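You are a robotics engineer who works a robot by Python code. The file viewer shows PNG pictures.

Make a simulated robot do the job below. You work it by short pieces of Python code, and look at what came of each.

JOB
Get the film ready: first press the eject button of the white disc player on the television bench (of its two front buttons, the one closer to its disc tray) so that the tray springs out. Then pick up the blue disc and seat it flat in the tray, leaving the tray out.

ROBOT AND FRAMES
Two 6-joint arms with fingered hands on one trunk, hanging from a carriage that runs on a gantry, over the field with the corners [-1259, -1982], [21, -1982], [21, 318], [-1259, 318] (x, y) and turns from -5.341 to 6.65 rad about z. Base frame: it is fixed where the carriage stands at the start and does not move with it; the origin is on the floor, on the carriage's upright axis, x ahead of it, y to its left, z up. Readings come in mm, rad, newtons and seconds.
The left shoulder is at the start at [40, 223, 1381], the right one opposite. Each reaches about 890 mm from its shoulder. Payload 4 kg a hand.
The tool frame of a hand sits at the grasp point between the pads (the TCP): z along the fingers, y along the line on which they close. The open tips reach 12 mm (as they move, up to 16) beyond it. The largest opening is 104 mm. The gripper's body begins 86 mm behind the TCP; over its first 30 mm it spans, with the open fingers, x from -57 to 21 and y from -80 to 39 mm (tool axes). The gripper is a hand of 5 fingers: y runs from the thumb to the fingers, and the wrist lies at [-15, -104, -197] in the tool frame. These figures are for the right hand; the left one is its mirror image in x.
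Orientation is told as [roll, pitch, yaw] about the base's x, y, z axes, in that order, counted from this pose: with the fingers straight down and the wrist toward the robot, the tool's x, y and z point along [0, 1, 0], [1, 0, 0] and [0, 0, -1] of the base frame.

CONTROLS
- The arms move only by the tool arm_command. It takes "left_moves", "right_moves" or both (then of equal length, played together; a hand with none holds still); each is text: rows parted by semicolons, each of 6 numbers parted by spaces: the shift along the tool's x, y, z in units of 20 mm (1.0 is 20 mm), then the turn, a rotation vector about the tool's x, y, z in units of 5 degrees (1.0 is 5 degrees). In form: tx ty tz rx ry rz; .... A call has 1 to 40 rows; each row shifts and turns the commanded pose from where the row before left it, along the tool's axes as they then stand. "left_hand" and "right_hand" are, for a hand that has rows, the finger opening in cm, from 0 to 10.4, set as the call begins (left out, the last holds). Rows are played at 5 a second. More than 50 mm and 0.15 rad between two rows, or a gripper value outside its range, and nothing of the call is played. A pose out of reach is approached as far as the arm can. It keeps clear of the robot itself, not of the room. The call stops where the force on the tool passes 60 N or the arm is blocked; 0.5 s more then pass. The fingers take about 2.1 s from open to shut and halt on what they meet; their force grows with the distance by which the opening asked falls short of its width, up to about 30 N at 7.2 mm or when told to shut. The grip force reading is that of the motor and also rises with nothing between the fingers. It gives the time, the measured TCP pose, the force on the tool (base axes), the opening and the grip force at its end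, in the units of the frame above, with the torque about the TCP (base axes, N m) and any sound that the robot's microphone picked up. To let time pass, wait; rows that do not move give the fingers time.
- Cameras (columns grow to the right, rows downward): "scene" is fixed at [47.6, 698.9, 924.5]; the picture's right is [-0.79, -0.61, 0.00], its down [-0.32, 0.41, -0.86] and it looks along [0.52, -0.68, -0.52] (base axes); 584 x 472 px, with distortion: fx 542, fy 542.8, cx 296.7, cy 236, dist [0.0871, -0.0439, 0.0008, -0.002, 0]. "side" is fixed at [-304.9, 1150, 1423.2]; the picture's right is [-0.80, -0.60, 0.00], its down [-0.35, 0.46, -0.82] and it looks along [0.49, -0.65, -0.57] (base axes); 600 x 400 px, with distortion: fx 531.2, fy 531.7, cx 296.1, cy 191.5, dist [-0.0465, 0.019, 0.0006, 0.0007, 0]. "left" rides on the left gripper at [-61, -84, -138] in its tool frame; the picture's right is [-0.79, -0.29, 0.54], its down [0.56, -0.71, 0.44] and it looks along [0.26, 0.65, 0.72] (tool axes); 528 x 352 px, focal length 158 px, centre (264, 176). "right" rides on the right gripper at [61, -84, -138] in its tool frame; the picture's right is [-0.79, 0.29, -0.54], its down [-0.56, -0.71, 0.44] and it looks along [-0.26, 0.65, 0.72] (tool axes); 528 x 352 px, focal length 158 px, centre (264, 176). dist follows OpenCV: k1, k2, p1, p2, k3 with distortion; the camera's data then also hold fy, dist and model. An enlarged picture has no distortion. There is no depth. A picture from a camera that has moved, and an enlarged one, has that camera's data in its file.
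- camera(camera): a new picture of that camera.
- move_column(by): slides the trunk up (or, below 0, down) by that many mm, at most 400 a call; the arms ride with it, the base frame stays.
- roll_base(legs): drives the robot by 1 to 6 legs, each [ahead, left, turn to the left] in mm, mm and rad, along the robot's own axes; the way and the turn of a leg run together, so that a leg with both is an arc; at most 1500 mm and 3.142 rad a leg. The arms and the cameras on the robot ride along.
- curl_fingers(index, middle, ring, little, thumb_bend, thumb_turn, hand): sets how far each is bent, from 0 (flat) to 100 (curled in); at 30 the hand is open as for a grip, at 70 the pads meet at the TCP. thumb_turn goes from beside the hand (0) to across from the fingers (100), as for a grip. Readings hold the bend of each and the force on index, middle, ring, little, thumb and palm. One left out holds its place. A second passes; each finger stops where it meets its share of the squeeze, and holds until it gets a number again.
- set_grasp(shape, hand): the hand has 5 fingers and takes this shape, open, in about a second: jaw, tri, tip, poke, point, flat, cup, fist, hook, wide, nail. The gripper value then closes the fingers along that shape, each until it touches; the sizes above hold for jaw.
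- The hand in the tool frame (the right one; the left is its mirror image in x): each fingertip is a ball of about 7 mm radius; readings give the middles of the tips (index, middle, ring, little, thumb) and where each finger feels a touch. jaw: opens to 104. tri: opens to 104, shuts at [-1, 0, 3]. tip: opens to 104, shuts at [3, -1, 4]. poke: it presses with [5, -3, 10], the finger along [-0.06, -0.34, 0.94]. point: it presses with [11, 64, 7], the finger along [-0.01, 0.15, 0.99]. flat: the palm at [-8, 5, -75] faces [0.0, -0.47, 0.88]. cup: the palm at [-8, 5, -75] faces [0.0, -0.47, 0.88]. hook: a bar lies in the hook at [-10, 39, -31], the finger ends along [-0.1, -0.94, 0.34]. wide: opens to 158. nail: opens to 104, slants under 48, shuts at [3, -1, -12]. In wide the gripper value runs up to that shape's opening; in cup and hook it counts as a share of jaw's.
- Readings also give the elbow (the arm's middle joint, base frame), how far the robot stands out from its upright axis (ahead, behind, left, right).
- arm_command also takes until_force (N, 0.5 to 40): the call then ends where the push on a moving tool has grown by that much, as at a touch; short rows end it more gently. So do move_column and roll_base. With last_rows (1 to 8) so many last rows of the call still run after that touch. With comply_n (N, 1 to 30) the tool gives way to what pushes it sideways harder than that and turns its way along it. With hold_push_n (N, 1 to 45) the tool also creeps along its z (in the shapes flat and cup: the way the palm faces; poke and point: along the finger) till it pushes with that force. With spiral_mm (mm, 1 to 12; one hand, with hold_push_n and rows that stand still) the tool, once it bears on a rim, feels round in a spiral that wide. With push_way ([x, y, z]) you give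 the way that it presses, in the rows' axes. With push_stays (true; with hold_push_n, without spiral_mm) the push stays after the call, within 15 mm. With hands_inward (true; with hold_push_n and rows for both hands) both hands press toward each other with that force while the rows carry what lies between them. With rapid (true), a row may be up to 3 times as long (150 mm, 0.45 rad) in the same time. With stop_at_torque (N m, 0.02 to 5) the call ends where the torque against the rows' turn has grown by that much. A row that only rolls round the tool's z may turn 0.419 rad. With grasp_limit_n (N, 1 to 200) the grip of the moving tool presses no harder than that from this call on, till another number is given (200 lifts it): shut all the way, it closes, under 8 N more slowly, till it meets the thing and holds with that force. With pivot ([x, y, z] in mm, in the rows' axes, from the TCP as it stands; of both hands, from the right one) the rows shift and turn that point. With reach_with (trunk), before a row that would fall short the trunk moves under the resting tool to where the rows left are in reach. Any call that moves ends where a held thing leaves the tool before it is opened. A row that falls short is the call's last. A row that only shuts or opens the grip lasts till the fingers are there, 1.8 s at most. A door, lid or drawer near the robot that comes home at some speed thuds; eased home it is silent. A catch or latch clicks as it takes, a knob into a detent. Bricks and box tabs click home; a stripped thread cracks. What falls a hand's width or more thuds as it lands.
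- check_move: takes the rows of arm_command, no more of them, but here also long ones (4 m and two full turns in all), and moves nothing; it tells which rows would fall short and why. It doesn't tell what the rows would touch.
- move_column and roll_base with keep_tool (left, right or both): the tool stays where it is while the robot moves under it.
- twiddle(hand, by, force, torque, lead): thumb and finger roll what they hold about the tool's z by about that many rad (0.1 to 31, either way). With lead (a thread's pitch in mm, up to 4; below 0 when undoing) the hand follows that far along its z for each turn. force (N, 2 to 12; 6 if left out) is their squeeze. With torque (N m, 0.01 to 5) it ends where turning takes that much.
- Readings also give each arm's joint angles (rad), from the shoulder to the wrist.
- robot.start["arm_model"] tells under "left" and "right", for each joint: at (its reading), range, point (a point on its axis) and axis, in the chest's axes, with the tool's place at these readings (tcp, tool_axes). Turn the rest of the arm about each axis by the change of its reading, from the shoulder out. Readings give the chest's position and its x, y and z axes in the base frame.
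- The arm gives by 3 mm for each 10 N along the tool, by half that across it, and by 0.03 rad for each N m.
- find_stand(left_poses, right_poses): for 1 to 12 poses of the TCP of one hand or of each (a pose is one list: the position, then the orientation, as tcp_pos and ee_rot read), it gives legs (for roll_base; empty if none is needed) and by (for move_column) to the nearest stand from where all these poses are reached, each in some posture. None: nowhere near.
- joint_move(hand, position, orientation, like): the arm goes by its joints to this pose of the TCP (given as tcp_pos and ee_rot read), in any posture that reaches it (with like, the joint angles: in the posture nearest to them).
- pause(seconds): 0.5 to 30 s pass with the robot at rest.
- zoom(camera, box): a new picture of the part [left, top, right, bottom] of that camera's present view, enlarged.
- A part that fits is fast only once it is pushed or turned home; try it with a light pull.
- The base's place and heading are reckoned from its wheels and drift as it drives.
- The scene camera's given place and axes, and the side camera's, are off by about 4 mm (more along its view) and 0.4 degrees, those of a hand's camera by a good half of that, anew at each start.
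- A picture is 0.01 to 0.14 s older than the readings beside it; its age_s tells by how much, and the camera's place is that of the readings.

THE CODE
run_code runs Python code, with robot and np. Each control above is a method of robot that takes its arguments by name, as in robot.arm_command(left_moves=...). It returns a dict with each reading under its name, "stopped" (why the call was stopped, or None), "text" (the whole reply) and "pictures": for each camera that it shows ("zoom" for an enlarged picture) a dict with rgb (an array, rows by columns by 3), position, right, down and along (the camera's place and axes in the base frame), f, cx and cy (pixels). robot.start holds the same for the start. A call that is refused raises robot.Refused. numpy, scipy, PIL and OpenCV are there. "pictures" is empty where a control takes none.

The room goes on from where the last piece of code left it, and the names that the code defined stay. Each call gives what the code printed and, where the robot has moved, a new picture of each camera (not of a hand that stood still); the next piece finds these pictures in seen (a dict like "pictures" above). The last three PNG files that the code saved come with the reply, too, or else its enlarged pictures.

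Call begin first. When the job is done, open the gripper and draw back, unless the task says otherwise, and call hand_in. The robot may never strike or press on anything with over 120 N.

Request:
begin()

```text
The code runs in /workdir/runs/start0.
t: 0.0
left_tcp_pos: [432.3, 277.5, 684.4]
left_ee_rot: [-0.002, 0.0, -0.001]
left_force: [-0.1, -0.1, 0.5]
left_torque: [-0.04, 0.0, 0.02]
left_finger_gap: 103.8
left_grasp_force: 0.0
left_shape: jaw
left_bend: [30.0, 30.0, 30.0, 30.0, 30.0, 98.0]
left_finger forces: [0.0, 0.0, 0.0, 0.0, 0.0, 0.0]
left_fingertips: [[-10.9, 57.9, 3.6], [10.2, 58.8, 4.3], [31.3, 60.0, 0.5], [55.2, 55.1, -17.2], [0.4, -58.3, 1.6]]
left_joint angles: [-0.033, 0.014, 0.0, 1.18, 0.023, -0.501, -0.01]
left_elbow: [60.8, 230.0, 1037.8]
right_tcp_pos: [441.4, -85.6, 600.9]
right_ee_rot: [-0.001, 0.0, 0.001]
right_force: [-1.1, 0.0, 1.2]
right_torque: [0.0, 0.0, 0.01]
right_finger_gap: 103.5
right_grasp_force: 0.1
right_shape: jaw
right_bend: [30.0, 30.0, 30.0, 30.0, 30.0, 98.0]
right_finger forces: [0.0, 0.0, 0.0, 0.1, 0.0, 0.0]
right_fingertips: [[11.7, 58.3, 3.3], [-10.1, 59.6, 4.7], [-31.0, 59.6, -0.7], [-54.8, 55.1, -17.3], [-0.1, -58.3, 2.1]]
right_joint angles: [0.375, -0.133, 0.0, 0.36, 2.168, 0.155, -2.21]
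right_elbow: [191.8, -176.2, 1073.0]
trunk travel left (down, up): [-554.0, 246.0]
robot x, y, heading: [-2.2, 1.1, -0.0]
stands out: [518.0, 94.0, 340.0, 285.0]
chest position: [0.3, -0.3, 1381.7]
chest axes: [[1.0, 0.0, 0.0], [0.0, 1.0, 0.0], [0.0, 0.0, 1.0]]
at 0 s; pictures: scene, right, left, side
```

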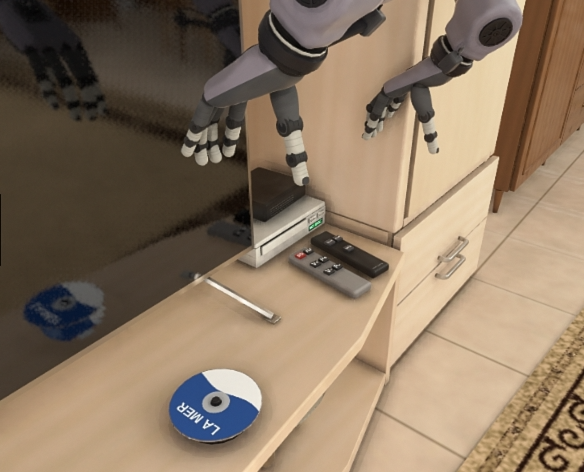

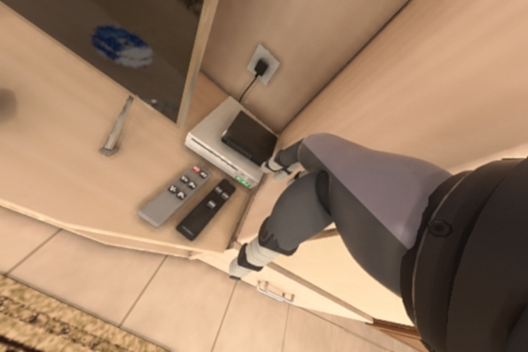

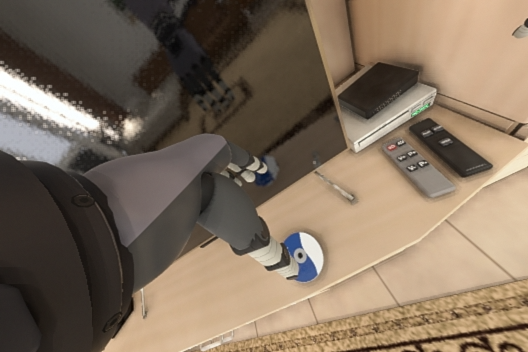

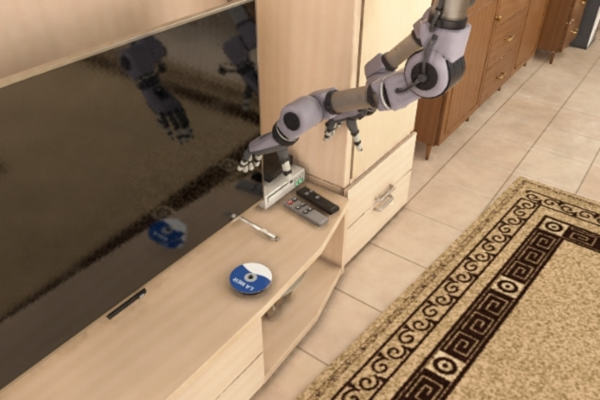

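```python
import numpy as np, json
from PIL import Image
print(robot.start.keys())
for k,v in robot.start['pictures'].items():
    print(k,{a:(b if a!='rgb' else b.shape) for a,b in v.items()})
print(robot.start['arm_model'])
z1=robot.zoom(camera='scene',box=[230,160,400,310])
z2=robot.zoom(camera='scene',box=[150,350,290,460])
z3=robot.zoom(camera='right',box=[130,80,300,250])
for z in (z1,z2,z3):
    print({a:(b if a!='rgb' else b.shape) for a,b in z['pictures']['zoom'].items()})
```

```text
dict_keys(['stopped', 'text', 't', 'left_tcp_pos', 'left_ee_rot', 'left_force', 'left_torque', 'left_finger_gap', 'left_grasp_force', 'left_shape', 'left_bend', 'left_finger forces', 'left_fingertips', 'left_joint angles', 'left_elbow', 'right_tcp_pos', 'right_ee_rot', 'right_force', 'right_torque', 'right_finger_gap', 'right_grasp_force', 'right_shape', 'right_bend', 'right_finger forces', 'right_fingertips', 'right_joint angles', 'right_elbow', 'trunk travel left (down, up)', 'robot x, y, heading', 'stands out', 'chest position', 'chest axes', 'pictures', 'arm_model'])
scene {'position': array([ 47.6, 698.9, 924.5]), 'right': array([-0.7908, -0.6121,  0.    ]), 'down': array([-0.3155,  0.4076, -0.8569]), 'along': array([ 0.5245, -0.6777, -0.5154]), 'f': 542.0, 'cx': 296.7, 'cy': 236.0, 'fy': 542.8, 'dist': array([ 0.0871, -0.0439,  0.0008, -0.002 ,  0.    ]), 'model': 'radial', 'age_s': 0.03, 'rgb': (472, 584, 3)}
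right {'position': array([356.6, -23.8, 739. ]), 'right': array([ 0.2885, -0.7894,  0.542 ]), 'down': array([-0.7052, -0.5581, -0.4375]), 'along': array([ 0.6478, -0.256 , -0.7175]), 'f': 157.8, 'cx': 264.0, 'cy': 176.0, 'age_s': 0.029, 'rgb': (352, 528, 3)}
left {'position': array([348.9, 217.2, 821.8]), 'right': array([-0.2883, -0.7886, -0.5431]), 'down': array([-0.7057,  0.5583, -0.4363]), 'along': array([ 0.6472,  0.2574, -0.7175]), 'f': 157.8, 'cx': 264.0, 'cy': 176.0, 'age_s': 0.029, 'rgb': (352, 528, 3)}
side {'position': array([-304.9, 1150. , 1423.2]), 'right': array([-0.7967, -0.6044,  0.    ]), 'down': array([-0.3475,  0.458 , -0.8182]), 'along': array([ 0.4945, -0.6519, -0.5749]), 'f': 531.2, 'cx': 296.1, 'cy': 191.5, 'fy': 531.7, 'dist': array([-0.0465,  0.019 ,  0.0006,  0.0007,  0.    ]), 'model': 'radial', 'age_s': 0.029, 'rgb': (400, 600, 3)}
{'left': {'at': [-0.03281, 0.01396, 0.0, 1.18019, 0.02234, -0.50161, -0.01082], 'range': [[-1.15192, 2.96706], [-0.40143, 2.56563], [0.0, 0.0], [0.03491, 2.51327], [-2.86234, 2.86234], [-2.00713, 2.00713], [-3.00197, 3.00197]], 'point': [[40.0, 152.4, 0.0], [40.0, 223.0, 0.0], [36.6, 224.4, -103.2], [59.0, 227.8, -344.9], [136.6, 228.7, -413.1], [327.6, 292.4, -499.8], [360.7, 292.4, -543.7]], 'axis': [[0.0, -1.0, 0.0], [0.9995, 0.0, -0.0328], [0.0, 0.0, 0.0], [-0.0005, -0.9999, -0.014], [-0.9117, -0.0053, 0.4109], [0.0088, -0.9999, 0.0064], [-0.6019, -0.0002, 0.7986]], 'slides': [False, False, False, False, False, False, False], 'tcp': [432.0, 277.5, -697.0], 'tool_axes': [[-0.0001, 1.0, 0.0001], [1.0, 0.0001, 0.0001], [0.0001, 0.0001, -1.0]]}, 'right': {'at': [0.37594, -0.13282, 0.0, 0.36006, 2.16857, 0.15481, -2.20994], 'range': [[-1.15192, 2.96706], [-0.40143, 2.56563], [0.0, 0.0], [0.03491, 2.51327], [-2.86234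, 2.86234], [-2.00713, 2.00713], [-3.00197, 3.00197]], 'point': [[40.0, -152.3, 0.0], [40.0, -223.0, 0.0], [77.6, -209.3, -95.2], [193.4, -177.4, -306.1], [236.9, -163.7, -398.9], [337.2, -100.4, -583.2], [370.3, -100.4, -627.1]], 'axis': [[0.0, -1.0, 0.0], [-0.9302, 0.0, -0.3671], [0.0, 0.0, 0.0], [0.0486, -0.9912, -0.1232], [0.6683, 0.124, -0.7335], [-0.641, 0.5964, -0.4832], [0.602, 0.0002, -0.7985]], 'slides': [False, False, False, False, False, False, False], 'tcp': [441.7, -85.4, -780.4], 'tool_axes': [[-0.0003, 1.0, 0.0], [1.0, 0.0003, 0.0003], [0.0003, 0.0, -1.0]]}}
{'position': array([ 47.6, 698.9, 924.5]), 'right': array([-0.7908, -0.6121,  0.    ]), 'down': array([-0.3155,  0.4076, -0.8569]), 'along': array([ 0.5245, -0.6777, -0.5154]), 'f': 1721.3, 'cx': 233.9, 'cy': 240.6, 'age_s': 0.03, 'rgb': (475, 584, 3)}
{'position': array([ 47.6, 698.9, 924.5]), 'right': array([-0.7908, -0.6121,  0.    ]), 'down': array([-0.3155,  0.4076, -0.8569]), 'along': array([ 0.5245, -0.6777, -0.5154]), 'f': 2284.4, 'cx': 611.1, 'cy': -464.5, 'age_s': 0.03, 'rgb': (475, 584, 3)}
{'position': array([356.6, -23.8, 739. ]), 'right': array([ 0.2885, -0.7894,  0.542 ]), 'down': array([-0.7052, -0.5581, -0.4375]), 'along': array([ 0.6478, -0.256 , -0.7175]), 'f': 326.7, 'cx': 365.5, 'cy': 198.8, 'age_s': 0.029, 'rgb': (352, 528, 3)}
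at 0 s; pictures: 002_zoom.png, 003_zoom.png, 004_zoom.png
```

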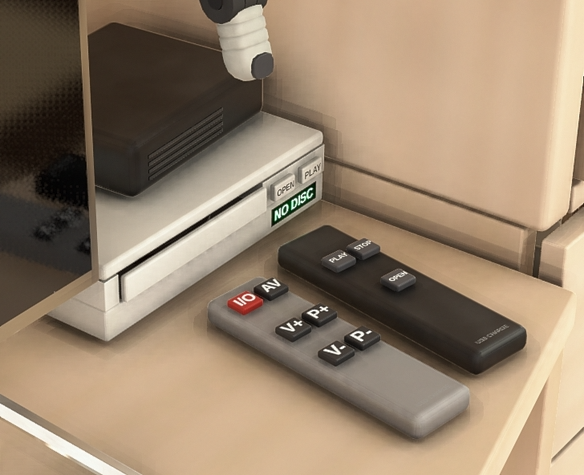

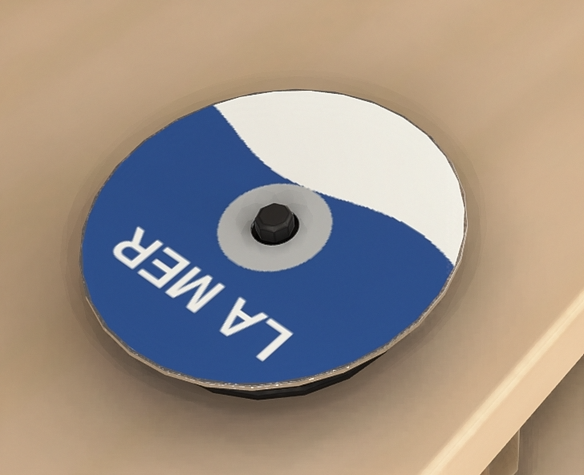

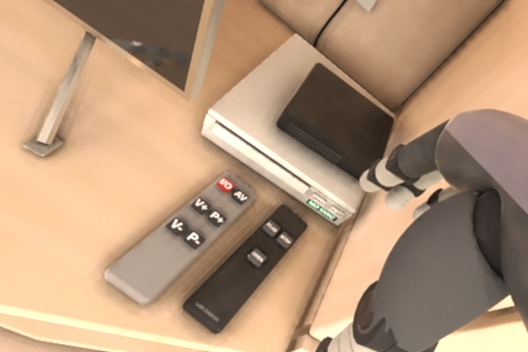

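```python
import cv2
from scipy.spatial.transform import Rotation as Rot
np.set_printoptions(precision=1,suppress=True,linewidth=160)
def ray(p,u,v):
    fx=p['f']; fy=p.get('fy',fx)
    if 'dist' in p and p.get('dist') is not None:
        K=np.array([[fx,0,p['cx']],[0,fy,p['cy']],[0,0,1.]])
        x,y=cv2.undistortPoints(np.array([[[u,v]]],float),K,np.array(p['dist'],float))[0,0]
    else:
        x=(u-p['cx'])/fx; y=(v-p['cy'])/fy
    d=x*np.array(p['right'])+y*np.array(p['down'])+np.array(p['along'])
    return np.array(p['position'],float),d/np.linalg.norm(d)
def proj(p,X):
    X=np.atleast_2d(np.array(X,float))-p['position']
    c=np.stack([X@p['right'],X@p['down'],X@p['along']],1)
    fx=p['f']; fy=p.get('fy',fx)
    K=np.array([[fx,0,p['cx']],[0,fy,p['cy']],[0,0,1.]])
    d=np.array(p['dist'],float) if p.get('dist') is not None else np.zeros(5)
    return cv2.projectPoints(c,np.zeros(3),np.zeros(3),K,d)[0][:,0,:]
def tri(*obs):
    A=np.zeros((3,3));b=np.zeros(3);rs=[]
    for p,u,v in obs:
        o,d=ray(p,u,v);M=np.eye(3)-np.outer(d,d);A+=M;b+=M@o;rs.append((o,M))
    X=np.linalg.solve(A,b)
    return X,np.array([np.linalg.norm(M@(X-o)) for o,M in rs])
def onz(p,u,v,z):
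    o,d=ray(p,u,v);return o+d*(z-o[2])/d[2]
def onplane(p,u,v,P,n):
    o,d=ray(p,u,v);return o+d*((np.array(P)-o)@n)/(d@n)
def zoom(cam,box):
    return robot.zoom(camera=cam,box=[int(b) for b in box])['pictures']['zoom']
def save(p,name,s=2,grid=0):
    im=p['rgb'] if isinstance(p,dict) else p
    im=cv2.resize(np.ascontiguousarray(im),None,fx=s,fy=s,interpolation=cv2.INTER_CUBIC)
    Image.fromarray(im).save(name)
Z1=z1['pictures']['zoom'];Z2=z2['pictures']['zoom'];Z3=z3['pictures']['zoom']
Z4=zoom('left',[330,60,510,210])
Z5=zoom('left',[250,215,355,295])
Z6=zoom('side',[220,155,350,305])
```

```text
at 0 s; pictures: 005_zoom.png, 006_zoom.png, 007_zoom.png
```

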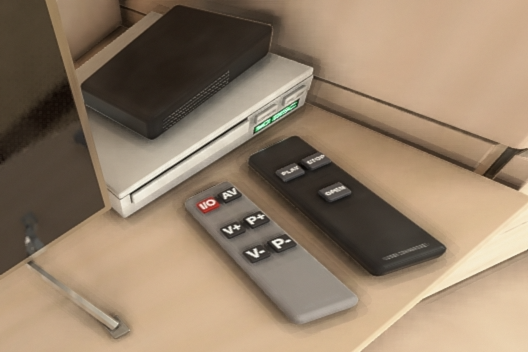

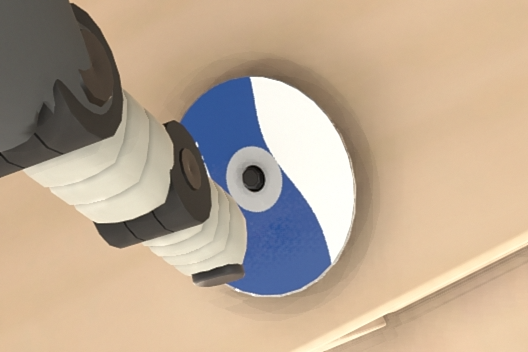

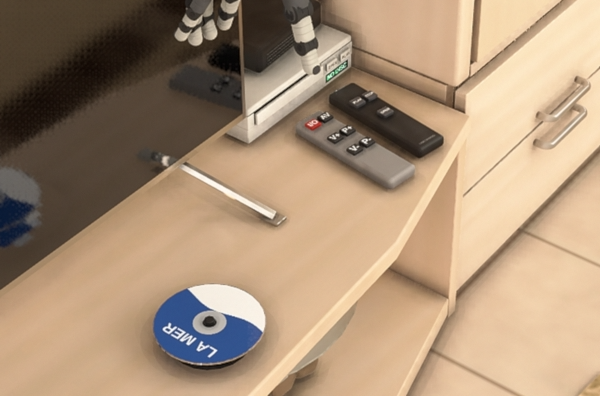

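```python
print('OPEN btn',tri((Z1,286,188),(Z3,318,199),(Z4,266,113),(Z6,333,66)))
print('PLAY btn',tri((Z1,313,171),(Z3,335,210),(Z4,294,97),(Z6,345,56)))
print('IO btn',tri((Z1,245,299),(Z3,225,184),(Z4,208,205),(Z6,313,124)))
print('open remote',tri((Z1,398,277),(Z3,256,258),(Z4,335,190),(Z6,385,111)))
print('player front left top',tri((Z1,104,281),(Z3,207,113),(Z4,121,198)))
print('player front left bottom',tri((Z1,107,341),(Z3,203,133),(Z4,125,217),(Z6,247,144)))
print('player front right top',tri((Z1,323,132),(Z4,312,68),(Z6,351,36)))
print('peg top',tri((Z2,273,214),(Z5,254,178),(Z6,209,319)))
print('TV corner',tri((Z1,97,279),(Z3,192,99),(Z4,110,207),(Z6,246,116)))
print('TV foot',tri((Z3,42,148),(Z4,120,331),(Z6,279,219)))
```

```text
OPEN btn (array([624.2, -88.9, 383.3]), array([9.1, 3. , 4. , 3.7]))
PLAY btn (array([ 623.1, -116.4,  384.5]), array([9.7, 3.4, 2.6, 5.1]))
IO btn (array([574.5,  17.6, 370.7]), array([7.4, 2.3, 2.1, 4.7]))
open remote (array([516.9, -60.3, 370.2]), array([7.7, 1.8, 3.6, 5.6]))
player front left top (array([625.8,  81.2, 397.2]), array([7. , 4.2, 3.9]))
player front left bottom (array([630.7,  80.7, 351.9]), array([8.9, 4. , 2.4, 5.3]))
player front right top (array([ 637.4, -149.5,  392.4]), array([7.6, 2.1, 5.7]))
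peg top (array([443.7, 367.2, 375.7]), array([4.9, 0.2, 4.8]))
TV corner (array([617.5,  99.2, 411.2]), array([8.8, 4.9, 0.9, 3.2]))
TV foot (array([508.5, 174. , 354.3]), array([1.1, 2.1, 1.2]))
at 0 s; pictures: none, as the robot has not moved
```

```python
R0=np.array([[0,1,0],[1,0,0],[0,0,-1.]]).T
def RM(rpy): return Rot.from_euler('xyz',rpy).as_matrix()@R0
def RPY(R): return Rot.from_matrix(R@R0.T).as_euler('xyz')
last=dict(robot.start)
def upd(r):
    global last
    last.update({k:v for k,v in r.items() if k!='pictures'}); return r
def pose(h): return np.array(last[h+'_tcp_pos'],float),RM(last[h+'_ee_rot'])
def rows_to(p0,Ra,p1,Rb,step=30,astep=0.1,n=None):
    rv=Rot.from_matrix(Ra.T@Rb).as_rotvec()
    if n is None: n=max(1,int(np.ceil(max(np.linalg.norm(p1-p0)/step,np.linalg.norm(rv)/astep))))
    out=[];R=Ra.copy()
    for i in range(n):
        t=R.T@((p1-p0)/n)
        out.append(np.r_[t/20,np.degrees(rv/n)/5]); R=R@Rot.from_rotvec(rv/n).as_matrix()
    return out
def txt(rows): return '; '.join(' '.join('%.4f'%x for x in r) for r in rows)
def brief(h,r=None):
    r=r or last
    print(h,'pos',np.array(r[h+'_tcp_pos']),'rot',np.round(np.degrees(r[h+'_ee_rot']),1),'F',r[h+'_force'],'gap',r[h+'_finger_gap'],'ff',r[h+'_finger forces'],'stop',r['stopped'],'t',r['t'])
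def go(h,p,R=None,step=30,astep=0.1,n=None,quiet=False,extra=0,**kw):
    p0,Ra=pose(h)
    R=Ra if R is None else (RM(np.radians(R)) if np.shape(R)==(3,) else R)
    rows=rows_to(p0,Ra,np.array(p,float),R,step,astep,n)+[np.zeros(6)]*extra
    r=upd(robot.arm_command(**{h+'_moves':txt(rows)},**kw))
    if not quiet: brief(h)
    return r
def chk(h,p,R=None):
    p0,Ra=pose(h)
    R=Ra if R is None else (RM(np.radians(R)) if np.shape(R)==(3,) else R)
    r=robot.check_move(**{h+'_moves':txt(rows_to(p0,Ra,np.array(p,float),R,45,0.14))})
    print(r['text']); return r
def tips(h):
    p,R=pose(h); return np.array(last[h+'_fingertips'])@R.T+p
def cam(c):
    return robot.camera(camera=c)['pictures'][c]
S0=robot.start['pictures']
r=upd(robot.set_grasp(shape='point',hand='right'))
print(r['text'])
Zs=zoom('scene',[330,20,510,180])
```

```text
t: 1.6
left_tcp_pos: [432.2, 277.4, 684.4]
left_ee_rot: [-0.002, 0.0, -0.001]
left_force: [0.3, -0.5, 0.7]
left_torque: [-0.01, 0.02, 0.01]
left_finger_gap: 103.8
left_grasp_force: 0.1
left_shape: jaw
left_bend: [30.0, 30.0, 30.0, 30.0, 30.0, 98.0]
left_finger forces: [0.1, 0.0, 0.0, 0.0, 0.0, 0.1]
left_fingertips: [[-10.9, 57.9, 3.6], [10.2, 58.8, 4.3], [31.3, 60.0, 0.5], [55.2, 55.1, -17.2], [0.4, -58.3, 1.6]]
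left_joint angles: [-0.033, 0.014, 0.0, 1.18, 0.023, -0.501, -0.01]
left_elbow: [60.8, 230.0, 1037.8]
right_tcp_pos: [441.5, -85.6, 600.9]
right_ee_rot: [-0.001, 0.0, 0.001]
right_force: [0.1, 0.7, 0.1]
right_torque: [0.0, 0.04, 0.01]
right_finger_gap: 0.0
right_grasp_force: 0.0
right_shape: point
right_bend: [26.0, 98.0, 98.0, 97.0, 95.0, 84.0]
right_finger forces: [0.0, 0.0, 0.0, 0.0, 0.0, 0.1]
right_fingertips: [[11.5, 67.2, -2.5], [-9.9, -7.2, -55.1], [-26.1, -10.6, -60.3], [-42.1, -12.1, -62.6], [19.5, 34.1, -27.7]]
right_joint angles: [0.375, -0.133, 0.0, 0.361, 2.168, 0.155, -2.21]
right_elbow: [191.8, -176.2, 1073.0]
trunk travel left (down, up): [-554.0, 246.0]
robot x, y, heading: [-2.2, 1.1, -0.0]
stands out: [517.0, 94.0, 340.0, 285.0]
chest position: [0.3, -0.3, 1381.7]
chest axes: [[1.0, 0.0, 0.0], [0.0, 1.0, 0.0], [0.0, 0.0, 1.0]]
at 2 s; pictures: scene, right, side, 009_zoom.png
```

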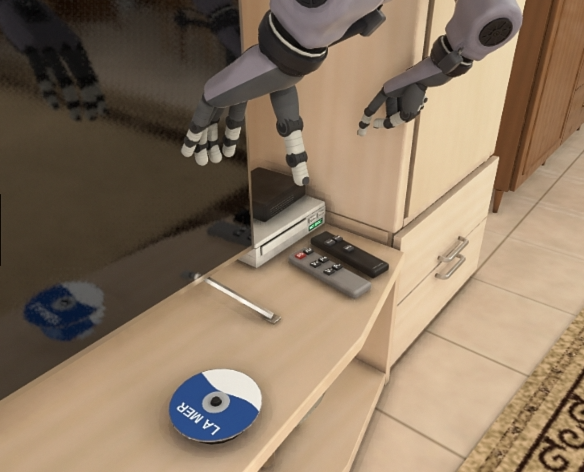

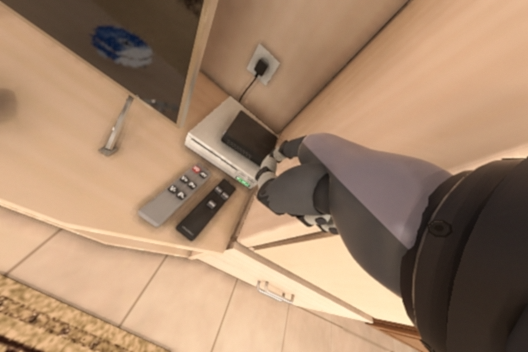

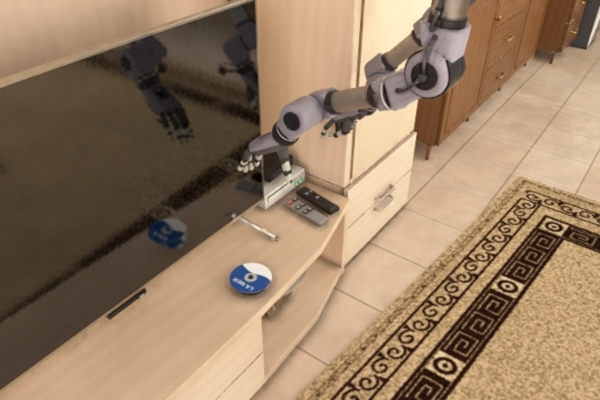

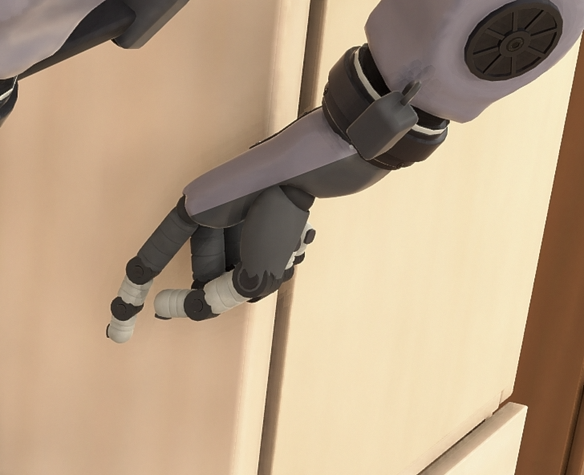

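```python
for uv in [(407,140),(403,228),(395,235),(403,253)]:
    print(uv,onplane(S0['scene'],*uv,[0,-160,0],np.array([0,1.,0])))
print('bench corner',onz(Z1,573,292,350),onz(Z4,527,200,350))
print('bench/wardrobe',onz(Z1,325,200,350),onz(Z1,525,272,350),onz(Z4,312,107,350),onz(Z4,480,177,350))
r=go('right',[441,-40,540],[0,0,0])
A1=r['pictures']['right']; print(r['text'])
ZA1=zoom('right',[130,70,310,240])
```

```text
(407, 140) [ 460.4 -160.   566. ]
(403, 228) [ 447.8 -160.   387.1]
(395, 235) [ 463.2 -160.   365.4]
(403, 253) [ 441.5 -160.   331.1]
bench corner [ 429.1 -135.9  350. ] [ 441.8 -140.9  350. ]
bench/wardrobe [ 616.2 -136.1  350. ] [ 464.1 -138.2  350. ] [ 623.1 -143.   350. ] [ 474.3 -143.4  350. ]
right pos [441.9 -84.6 600.4] rot [ 0.1 -0.1  0.1] F [0.5, -0.2, -0.1] gap 0.0 ff [0.1, 0.0, 0.1, 0.1, 0.0, 0.0] stop None t 2.3
Traceback (most recent call last):
  File "code5", line 7, in <module>
    A1=r['pictures']['right']; print(r['text'])
       ~~~~~~~~~~~~~^^^^^^^^^
KeyError: 'right'
at 2 s; pictures: scene, side
```

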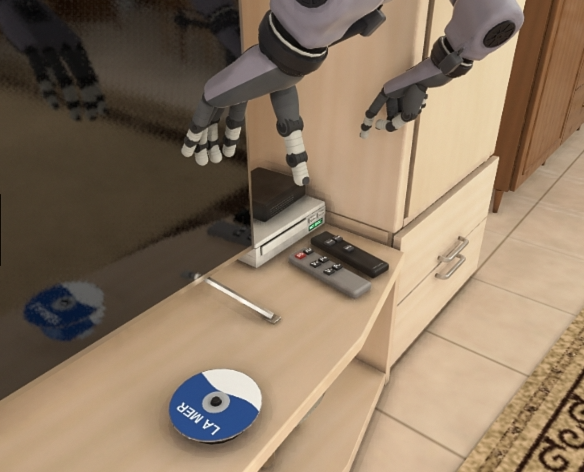

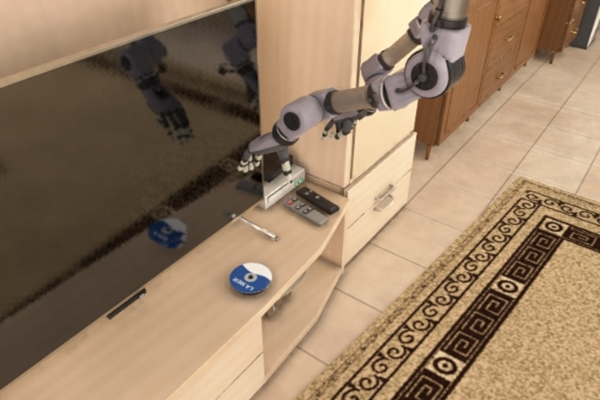

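```python
print(r['text'])
d=np.radians
f=robot.find_stand(right_poses=[[441,-40,540,0,0,0],[550,-100,385,0,d(-10),0],[555,0,385,0,0,0]])
print(f['text'])
f=robot.find_stand(left_poses=[[444,367,370,0,0,0],[550,-80,385,0,d(-10),0],[555,0,385,0,0,0]])
print(f['text'])
```

```text
t: 2.3
left_tcp_pos: [432.4, 277.5, 684.5]
left_ee_rot: [-0.002, 0.0, -0.001]
left_force: [0.4, 1.0, 1.0]
left_torque: [0.0, 0.01, 0.01]
left_finger_gap: 103.8
left_grasp_force: 0.0
left_shape: jaw
left_bend: [30.0, 30.0, 30.0, 30.0, 30.0, 98.0]
left_finger forces: [0.1, 0.0, 0.0, 0.0, 0.0, 0.0]
left_fingertips: [[-10.9, 57.9, 3.6], [10.2, 58.8, 4.3], [31.3, 60.0, 0.5], [55.2, 55.1, -17.2], [0.4, -58.3, 1.6]]
left_joint angles: [-0.033, 0.014, 0.0, 1.18, 0.023, -0.501, -0.01]
left_elbow: [60.8, 230.0, 1037.8]
right_tcp_pos: [441.9, -84.6, 600.4]
right_ee_rot: [0.001, -0.002, 0.001]
right_force: [0.5, -0.2, -0.1]
right_torque: [0.02, 0.0, 0.03]
right_finger_gap: 0.0
right_grasp_force: 0.1
right_shape: point
right_bend: [29.0, 100.0, 100.0, 100.0, 98.0, 88.0]
right_finger forces: [0.1, 0.0, 0.1, 0.1, 0.0, 0.0]
right_fingertips: [[11.2, 63.1, 0.0], [-9.5, -7.6, -56.6], [-26.5, -9.8, -63.2], [-41.7, -12.2, -67.1], [17.3, 31.5, -27.1]]
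right_joint angles: [0.415, -0.15, 0.0, 0.295, 1.969, 0.157, -2.005]
right_elbow: [207.3, -172.9, 1083.1]
right hand out of reach, approached as far as the arm can: row 1 (row 1: the arm is stretched; short by 23.0 mm and 0.0 rad)
right joints allow a turn about the tool's z of: [0.0, 0.0]
trunk travel left (down, up): [-554.0, 246.0]
robot x, y, heading: [-2.2, 1.1, -0.0]
stands out: [513.0, 94.0, 340.0, 286.0]
chest position: [0.4, -0.3, 1381.6]
chest axes: [[1.0, 0.0, 0.0001], [0.0, 1.0, 0.0], [-0.0001, 0.0, 1.0]]
legs: [[18.2, 150.0, 0.0], [0.0, 0.0, 0.262]]
by: -400.0
legs: [[18.2, 0.0, 0.0], [0.0, 0.0, -0.524]]
by: -400.0
at 2 s; pictures: scene, side
```

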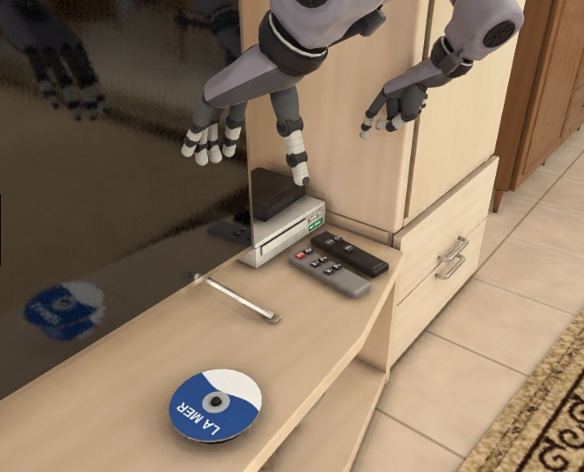

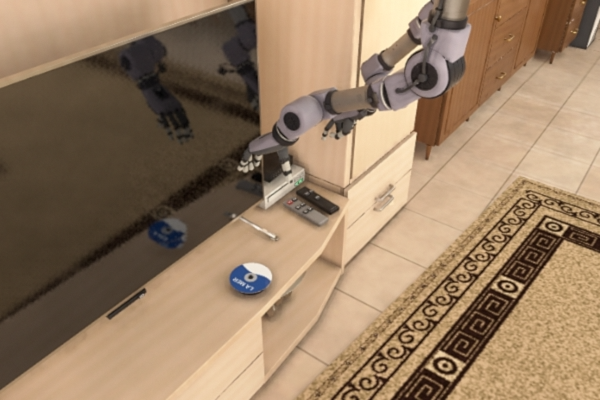

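```python
r=upd(robot.move_column(by=-200,keep_tool='both')); print(r['text'])
```

```text
t: 3.5
left_tcp_pos: [432.1, 277.3, 684.4]
left_ee_rot: [-0.002, 0.0, -0.001]
left_force: [0.1, -0.3, 0.4]
left_torque: [0.0, 0.02, -0.01]
left_finger_gap: 103.8
left_grasp_force: 0.1
left_shape: jaw
left_bend: [30.0, 30.0, 30.0, 30.0, 30.0, 98.0]
left_finger forces: [0.1, 0.0, 0.0, 0.1, 0.1, 0.0]
left_fingertips: [[-10.9, 57.9, 3.6], [10.2, 58.8, 4.3], [31.3, 60.0, 0.5], [55.2, 55.1, -17.2], [0.4, -58.3, 1.6]]
left_joint angles: [-0.033, 0.014, 0.0, 1.182, 0.023, -0.503, -0.01]
left_elbow: [60.8, 230.0, 1037.8]
right_tcp_pos: [439.9, -85.2, 600.1]
right_ee_rot: [-0.001, 0.0, 0.001]
right_force: [-0.6, 0.4, 0.1]
right_torque: [0.0, -0.04, 0.02]
right_finger_gap: 0.0
right_grasp_force: 0.1
right_shape: point
right_bend: [29.0, 100.0, 100.0, 100.0, 98.0, 88.0]
right_finger forces: [0.1, 0.0, 0.1, 0.1, 0.1, 0.1]
right_fingertips: [[11.2, 63.1, 0.0], [-9.5, -7.6, -56.6], [-26.5, -9.8, -63.2], [-41.7, -12.2, -67.1], [17.3, 31.5, -27.1]]
right_joint angles: [0.436, -0.159, 0.0, 0.258, 1.854, 0.162, -1.892]
right_elbow: [210.8, -165.3, 1086.9]
right hand out of reach, approached as far as the arm can: row 1
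trunk travel left (down, up): [-554.0, 246.0]
robot x, y, heading: [-2.2, 1.1, -0.0]
stands out: [512.0, 94.0, 340.0, 287.0]
chest position: [0.2, -0.4, 1381.3]
chest axes: [[1.0, 0.0, -0.0001], [0.0, 1.0, -0.0001], [0.0001, 0.0001, 1.0]]
at 4 s; pictures: scene, side
```

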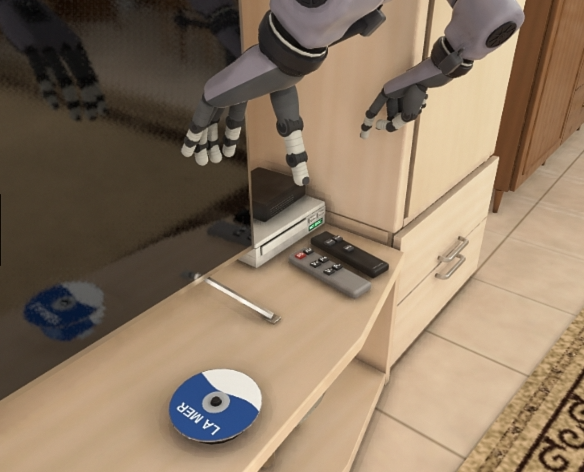

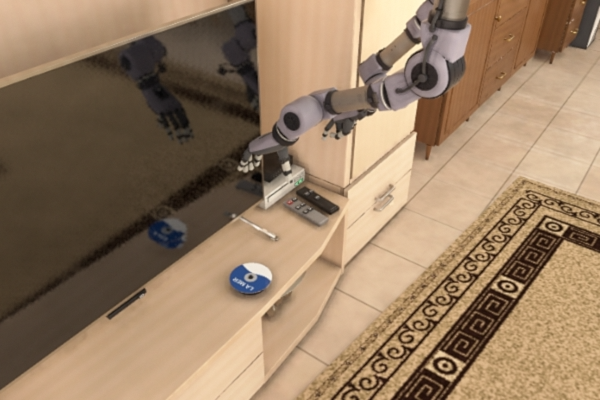

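```python
from scipy.optimize import least_squares
AM=robot.start['arm_model']
def fk(h,q):
    m=AM[h];R=np.eye(3);t=np.zeros(3);pts=[]
    for i in range(7):
        a=np.array(m['axis'][i],float);p=np.array(m['point'][i],float)
        pts.append(R@p+t)
        if np.linalg.norm(a)<.5: continue
        Ri=Rot.from_rotvec(a/np.linalg.norm(a)*(q[i]-m['at'][i])).as_matrix()
        t=t+R@(p-Ri@p);R=R@Ri
    return R@np.array(m['tcp'])+t,R@np.array(m['tool_axes']).T,np.array(pts)
def ik(h,p,R,chest,hd=0,q0=None):
    Rc=Rot.from_euler('z',hd).as_matrix()
    pc=Rc.T@(np.array(p,float)-chest);Rr=Rc.T@R
    rg=np.array(AM[h]['range']);idx=[0,1,3,4,5,6]
    q0=np.array([0,0,0,1.2,0,-.5,0.]) if q0 is None else np.array(q0,float)
    def full(x):
        q=np.zeros(7);q[idx]=x;return q
    def res(x):
        a,b,_=fk(h,full(x));return np.r_[(a-pc),200*Rot.from_matrix(Rr.T@b).as_rotvec()]
    s=least_squares(res,np.clip(q0[idx],rg[idx,0]+1e-3,rg[idx,1]-1e-3),bounds=(rg[idx,0],rg[idx,1]))
    q=full(s.x);pts=fk(h,q)[2]@Rc.T+chest
    return q,np.linalg.norm(s.fun),pts
def show(h,p,rpy,chest,hd=0,q0=None):
    q,e,pts=ik(h,p,RM(np.radians(rpy)),np.array(chest,float),hd,q0)
    print(h,p,rpy,'q',' '.join('%.2f'%x for x in q),'err %.1f'%e,'elbow',pts[3],'wrist',pts[5])
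print(fk('right',last['right_joint angles'])[0]+last['chest position'])
for ch,hd in [([0,0,980],0),([0,0,900],0),([0,-150,950],0),([0,0,950],-0.3)]:
    print(ch,hd)
    for p,rpy in [([444,367,370],[0,0,0]),([444,367,370],[0,0,-45]),([560,-78,372],[0,-10,0]),([560,-60,372],[0,-10,-20]),([555,0,390],[0,0,0]),([555,0,390],[0,0,-45]),([555,0,390],[0,0,-90])]:
        show('left',p,rpy,ch,hd)
for ch,hd in [([0,300,950],0),([0,200,950],0)]:
    print(ch,hd)
    for p,rpy in [([444,367,370],[0,0,0]),([444,367,370],[0,0,45]),([560,-100,372],[0,-10,0]),([560,-80,372],[0,-10,-20]),([555,0,390],[0,0,0]),([555,0,390],[0,0,-45]),([555,0,390],[0,0,-90])]:
        show('right',p,rpy,ch,hd)
```

```text
[440.8 -85.8 599.8]
[0, 0, 980] 0
left [444, 367, 370] [0, 0, 0] q -0.09 0.25 0.00 1.50 0.26 -0.77 -0.02 err 0.0 elbow [ 40.4 306.9 644.9] wrist [339.6 381.9 567.2]
left [444, 367, 370] [0, 0, -45] q 0.06 0.41 0.00 1.37 0.97 -1.06 -1.05 err 0.0 elbow [ 88.7 361.4 667.3] wrist [380.7 451.4 567.2]
left [560, -78, 372] [0, -10, 0] q 0.60 -0.40 0.00 0.03 -2.08 -0.43 2.02 err 15.6 elbow [245.   88.5 736.6] wrist [428.3 -59.7 533.2]
left [560, -60, 372] [0, -10, -20] q 0.42 -0.40 0.00 0.67 -0.01 -0.33 -0.35 err 35.5 elbow [196.3  88.5 702.8] wrist [457.1  44.2 529. ]
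left [555, 0, 390] [0, 0, 0] q 0.38 -0.40 0.00 0.76 -0.60 -0.58 0.43 err 32.9 elbow [186.5  88.5 697.5] wrist [470.3  49.8 570.8]
left [555, 0, 390] [0, 0, -45] q 0.40 -0.36 0.00 0.95 0.10 -0.88 -0.77 err 0.0 elbow [194.3 100.5 696.3] wrist [491.7  84.4 587.2]
left [555, 0, 390] [0, 0, -90] q 0.85 -0.26 0.00 0.27 0.53 -1.05 -1.63 err 5.5 elbow [309.1 134.  782.5] wrist [562.6 104.9 590. ]
[0, 0, 900] 0
left [444, 367, 370] [0, 0, 0] q -0.14 0.32 0.00 1.79 0.27 -0.99 0.08 err 0.0 elbow [ 25.6 330.9 572.1] wrist [339.6 381.9 567.2]
left [444, 367, 370] [0, 0, -45] q -0.01 0.52 0.00 1.66 0.98 -1.17 -0.82 err 0.0 elbow [ 66.2 394.2 601.1] wrist [380.7 451.4 567.2]
left [560, -78, 372] [0, -10, 0] q 0.38 -0.40 0.00 0.96 -0.02 -0.60 -0.08 err 102.1 elbow [184.6  88.5 616.5] wrist [481.5  67.7 509. ]
left [560, -60, 372] [0, -10, -20] q 0.32 -0.40 0.00 1.12 0.17 -0.73 -0.51 err 61.2 elbow [168.3  88.5 608.8] wrist [472.8  78.8 519.1]
left [555, 0, 390] [0, 0, 0] q 0.35 -0.40 0.00 1.17 -0.24 -0.96 0.07 err 60.4 elbow [177.9  88.5 613.2] wrist [490.3  92.2 571.7]
left [555, 0, 390] [0, 0, -45] q 0.37 -0.40 0.00 1.25 0.08 -1.16 -0.75 err 8.8 elbow [182.8  88.5 615.6] wrist [498.1  95.2 583.5]
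left [555, 0, 390] [0, 0, -90] q 0.63 -0.31 0.00 0.92 0.39 -1.46 -1.42 err 0.0 elbow [258.3 119.  653.3] wrist [569.9 104.4 587.2]
[0, -150, 950] 0
left [444, 367, 370] [0, 0, 0] q -0.05 0.60 0.00 1.36 0.73 -0.71 -0.18 err 0.0 elbow [ 56.6 267.6 665. ] wrist [339.6 381.9 567.2]
left [444, 367, 370] [0, 0, -45] q 0.25 0.67 0.00 0.98 1.31 -1.14 -1.36 err 0.0 elbow [135.6 285.8 695.2] wrist [380.7 451.4 567.2]
left [560, -78, 372] [0, -10, 0] q 0.17 -0.39 0.00 1.09 -0.68 -0.50 0.37 err 0.0 elbow [124.4 -57.3 641.4] wrist [423.  -63.1 548.1]
left [560, -60, 372] [0, -10, -20] q 0.19 -0.28 0.00 1.25 0.03 -0.68 -0.42 err 0.0 elbow [131.7 -23.7 631.3] wrist [436.3   0.9 548.1]
left [555, 0, 390] [0, 0, 0] q 0.22 -0.26 0.00 1.28 -0.32 -0.86 0.10 err 0.0 elbow [140.7 -16.9 632. ] wrist [450.6  14.9 587.2]
left [555, 0, 390] [0, 0, -45] q 0.33 -0.10 0.00 1.27 0.38 -1.15 -0.85 err 0.0 elbow [179.8  40.1 635.8] wrist [491.7  84.4 587.2]
left [555, 0, 390] [0, 0, -90] q 0.64 -0.03 0.00 0.80 0.62 -1.46 -1.63 err 0.0 elbow [270.9  62.  693.3] wrist [569.9 104.4 587.2]
[0, 0, 950] -0.3
left [444, 367, 370] [0, 0, 0] q -0.53 0.60 0.00 1.72 0.14 -0.60 0.67 err 0.0 elbow [ 49.6 421.9 689.9] wrist [339.6 381.9 567.2]
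left [444, 367, 370] [0, 0, -45] q -0.48 0.86 0.00 1.66 1.28 -0.59 -0.72 err 0.0 elbow [107.9 473.5 737.4] wrist [380.7 451.4 567.2]
left [560, -78, 372] [0, -10, 0] q 0.18 -0.38 0.00 1.00 -1.11 -0.59 0.99 err 0.0 elbow [149.4  52.  641.8] wrist [423.  -63.1 548.1]
left [560, -60, 372] [0, -10, -20] q 0.14 -0.33 0.00 1.22 -0.42 -0.55 0.12 err 0.0 elbow [142.2  73.  631.5] wrist [436.3   0.9 548.1]
left [555, 0, 390] [0, 0, 0] q 0.14 -0.30 0.00 1.31 -0.59 -0.88 0.49 err 0.0 elbow [147.2  80.1 629.3] wrist [450.6  14.9 587.2]
left [555, 0, 390] [0, 0, -45] q 0.19 -0.14 0.00 1.44 0.18 -1.05 -0.54 err 0.0 elbow [179.  129.1 620.6] wrist [491.7  84.4 587.2]
left [555, 0, 390] [0, 0, -90] q 0.40 -0.01 0.00 1.20 0.61 -1.41 -1.31 err 0.0 elbow [258.4 149.2 645.3] wrist [569.9 104.4 587.2]
[0, 300, 950] 0
right [444, 367, 370] [0, 0, 0] q 0.09 -0.40 0.00 1.24 0.07 -0.77 -0.19 err 111.0 elbow [ 97.7 211.5 637.1] wrist [390.5 206.  515.5]
right [444, 367, 370] [0, 0, 45] q 0.14 -0.40 0.00 1.27 0.32 -1.04 -0.95 err 58.0 elbow [114.8 211.5 640.8] wrist [413.7 211.  530.9]
right [560, -100, 372] [0, -10, 0] q 0.19 0.28 0.00 1.22 0.40 -0.61 -0.16 err 0.0 elbow [130.8 -16.9 630.2] wrist [ 422.9 -115.   548.1]
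right [560, -80, 372] [0, -10, -20] q 0.17 0.14 0.00 1.18 -0.25 -0.60 0.53 err 0.0 elbow [129.1  30.5 619.5] wrist [426.  -47.2 548.1]
right [555, 0, 390] [0, 0, 0] q 0.22 0.07 0.00 1.35 0.08 -0.92 -0.02 err 0.0 elbow [142.9  54.1 621.1] wrist [450.6 -15.  587.2]
right [555, 0, 390] [0, 0, -45] q 0.28 -0.08 0.00 1.15 -0.62 -1.03 1.01 err 0.0 elbow [162.9 104.5 628.4] wrist [470.5  63.3 587.2]
right [555, 0, 390] [0, 0, -90] q 0.53 -0.13 0.00 0.73 -0.77 -1.39 1.83 err 0.0 elbow [239.6 120.8 671.5] wrist [540.  104.4 587.2]
[0, 200, 950] 0
right [444, 367, 370] [0, 0, 0] q 0.30 -0.40 0.00 0.80 0.45 -0.56 -0.44 err 159.5 elbow [163.2 111.5 656.7] wrist [413.1 160.1 464. ]
right [444, 367, 370] [0, 0, 45] q 0.45 -0.40 0.00 0.68 0.60 -0.82 -1.08 err 103.9 elbow [204.2 111.5 677.5] wrist [454.5 174.  488.1]
right [560, -100, 372] [0, -10, 0] q 0.15 0.07 0.00 1.31 0.09 -0.64 -0.03 err 0.0 elbow [120.8 -45.4 614.9] wrist [ 422.9 -115.   548.1]
right [560, -80, 372] [0, -10, -20] q 0.16 -0.06 0.00 1.20 -0.54 -0.63 0.65 err 0.0 elbow [123.4  -0.8 615.5] wrist [426.  -47.2 548.1]
right [555, 0, 390] [0, 0, 0] q 0.21 -0.16 0.00 1.33 -0.18 -0.90 0.05 err 0.0 elbow [140.6  31.2 624. ] wrist [450.6 -15.  587.2]
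right [555, 0, 390] [0, 0, -45] q 0.29 -0.27 0.00 1.08 -0.85 -1.03 1.13 err 0.0 elbow [163.1  68.1 640.4] wrist [470.6  63.3 587.2]
right [555, 0, 390] [0, 0, -90] q 0.58 -0.28 0.00 0.59 -0.88 -1.42 1.99 err 0.0 elbow [247.6  73.4 691.3] wrist [540.  104.4 587.2]
at 4 s; pictures: none, as the robot has not moved
```

```python
ch=np.array(last['chest position'])
q=last['right_joint angles']
for p in [[420,-85,605],[380,-85,610],[340,-85,615],[300,-85,620],[250,-85,630]]:
    q,e,pts=ik('right',p,RM([0,0,0]),ch,0,q);print(p,np.round(q,2).tolist(),round(e,1))
r=chk('right',[300,-85,620],[0,0,0])
r=chk('right',[300,-85,640],[0,-20,0])
```

```text
[420, -85, 605] [0.52, -0.23, 0.0, 0.03, 1.17, 0.25, -1.19] 4.9
[380, -85, 610] [0.45, -0.26, 0.0, 0.03, 0.97, 0.33, -1.01] 24.8
[340, -85, 615] [0.36, -0.28, 0.0, 0.03, 0.8, 0.44, -0.85] 42.0
[300, -85, 620] [0.27, -0.3, 0.0, 0.03, 0.65, 0.56, -0.73] 56.1
[250, -85, 630] [0.16, -0.32, 0.0, 0.03, 0.51, 0.74, -0.61] 72.2
every row is in reach
right fingertips at the last pose, as now bent (base frame): [[364.0, -73.0, 620.0], [294.0, -94.0, 677.0], [291.0, -110.0, 683.0], [289.0, -126.0, 687.0], [332.0, -66.0, 647.0]]
right hand would fall short: row 3, 4 (row 3: the arm would meet the robot's body; short by 4.0 mm and 0.017 rad; the last pose is in reach with the trunk moved by -100.0 mm; with reach_with the robot looks for a place from which the rows are in reach)
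right fingertips at the last pose, as now bent (base frame): [[360.0, -73.0, 661.0], [275.0, -94.0, 691.0], [270.0, -110.0, 695.0], [267.0, -126.0, 699.0], [321.0, -66.0, 676.0]]
at 4 s; pictures: scene, side
```

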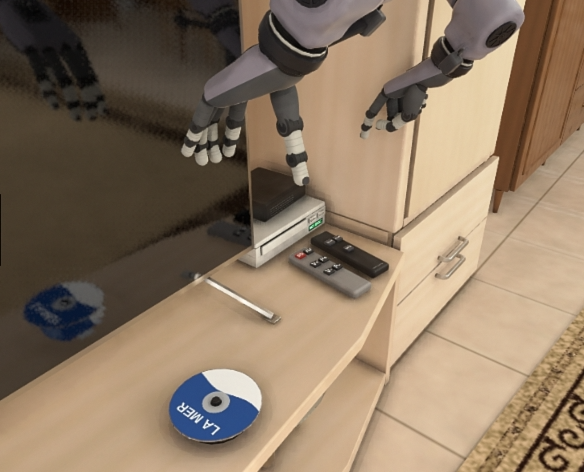

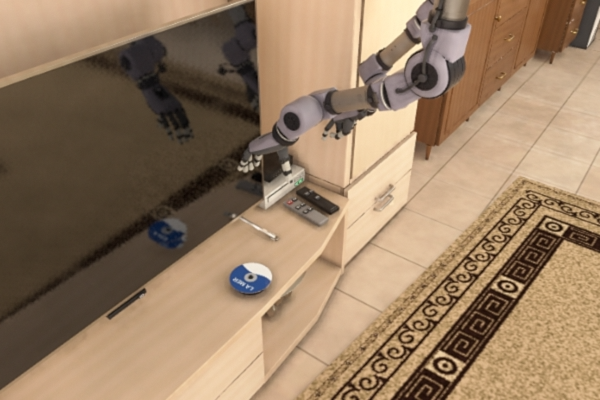

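```python
q=last['right_joint angles']
for p in [[420,-85,620],[380,-85,650],[340,-85,680],[300,-85,700],[280,-85,720]]:
    q,e,pts=ik('right',p,RM([0,0,0]),ch,0,q);print(p,np.round(q,2).tolist(),round(e,1))
r=chk('right',[300,-85,700],[0,0,0])
if 'every row' in r['text']:
    r=go('right',[300,-85,700],[0,0,0],step=20); print(r['text'])
```

```text
[420, -85, 620] [0.53, -0.23, 0.0, 0.03, 1.22, 0.26, -1.24] 18.1
[380, -85, 650] [0.47, -0.28, 0.0, 0.03, 1.07, 0.4, -1.11] 59.8
[340, -85, 680] [0.37, -0.35, 0.0, 0.03, 0.91, 0.65, -0.99] 97.1
[300, -85, 700] [0.26, -0.4, 0.0, 0.03, 0.73, 0.88, -0.86] 120.6
[280, -85, 720] [0.18, -0.4, 0.0, 0.03, 0.59, 1.01, -0.74] 137.9
right hand would fall short: row 3 (row 3: joint 4, 6 at its end (1 is at the shoulder); short by 42.0 mm and 0.017 rad; the last pose is in reach with the trunk moved by 100.0 mm; with reach_with the robot looks for a place from which the rows are in reach)
right fingertips at the last pose, as now bent (base frame): [[364.0, -73.0, 700.0], [294.0, -94.0, 757.0], [291.0, -110.0, 763.0], [289.0, -126.0, 767.0], [332.0, -66.0, 727.0]]
at 4 s; pictures: scene, side
```

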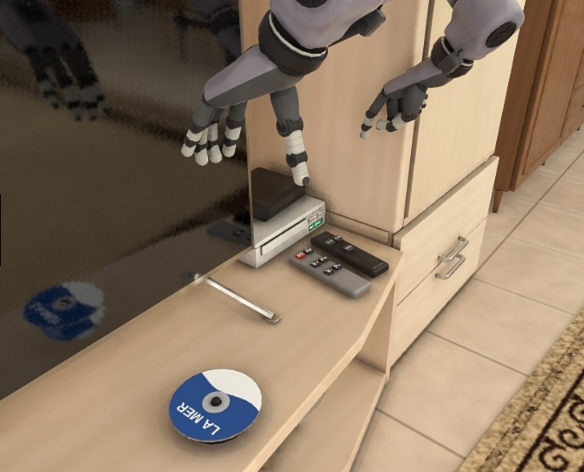

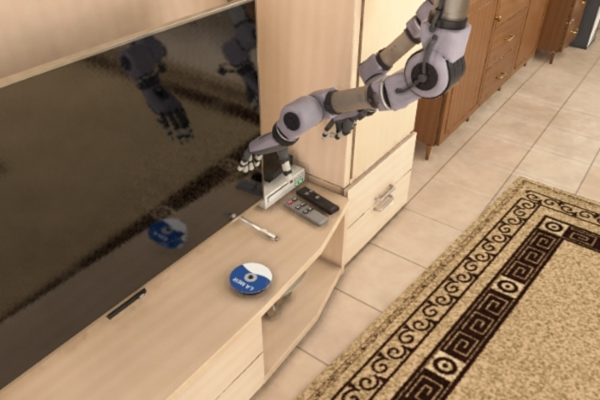

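```python
r=upd(robot.roll_base(legs=[[-220,0,0]])); brief('right'); brief('left'); print(r['robot x, y, heading'],r['chest position'])
ch=np.array(last['chest position'])
tgt=ch+np.array([330,-260,-600]);rpy=[0,-20,0]
qg,e,pts=ik('right',tgt,RM(np.radians(rpy)),ch);print(np.round(qg,2).tolist(),e,pts)
q=np.array(last['right_joint angles'])
for s in np.linspace(0,1,6): print(fk('right',q+(qg-q)*s)[0]+ch)
```

```text
right pos [214.3 -86.7 599.4] rot [ 0.   0.  -0.5] F [0.1, -0.2, 0.2] gap 0.0 ff [0.0, 0.0, 0.1, 0.1, 0.0, 0.1] stop None t 5.6
left pos [207.1 275.  684. ] rot [ 0.  -0.1 -0.3] F [0.4, 0.2, 0.2] gap 103.7 ff [0.1, 0.0, 0.1, 0.0, 0.0, 0.0] stop None t 5.6
[-228.9, -0.5, -0.002] [-228.3, 0.9, 1380.4]
[-0.54, -0.03, 0.0, 1.75, -0.0, -0.21, -0.03] 5.895245981604711e-13 [[-188.3 -151.4 1380.4]
 [-188.3 -222.1 1380.4]
 [-241.7 -218.7 1292.1]
 [-340.5 -210.8 1070.5]
 [-259.1 -210.4 1006.7]
 [ -63.9 -274.1  930. ]
 [ -17.8 -274.1  900.1]]
[212.2 -83.4 599.2]
[ 211.6 -117.5  598.3]
[ 196.2 -153.3  616.3]
[ 169.3 -189.8  652.2]
[ 136.  -225.7  706.4]
[ 101.7 -259.1  780.4]
at 6 s; pictures: scene, right, left, side
```

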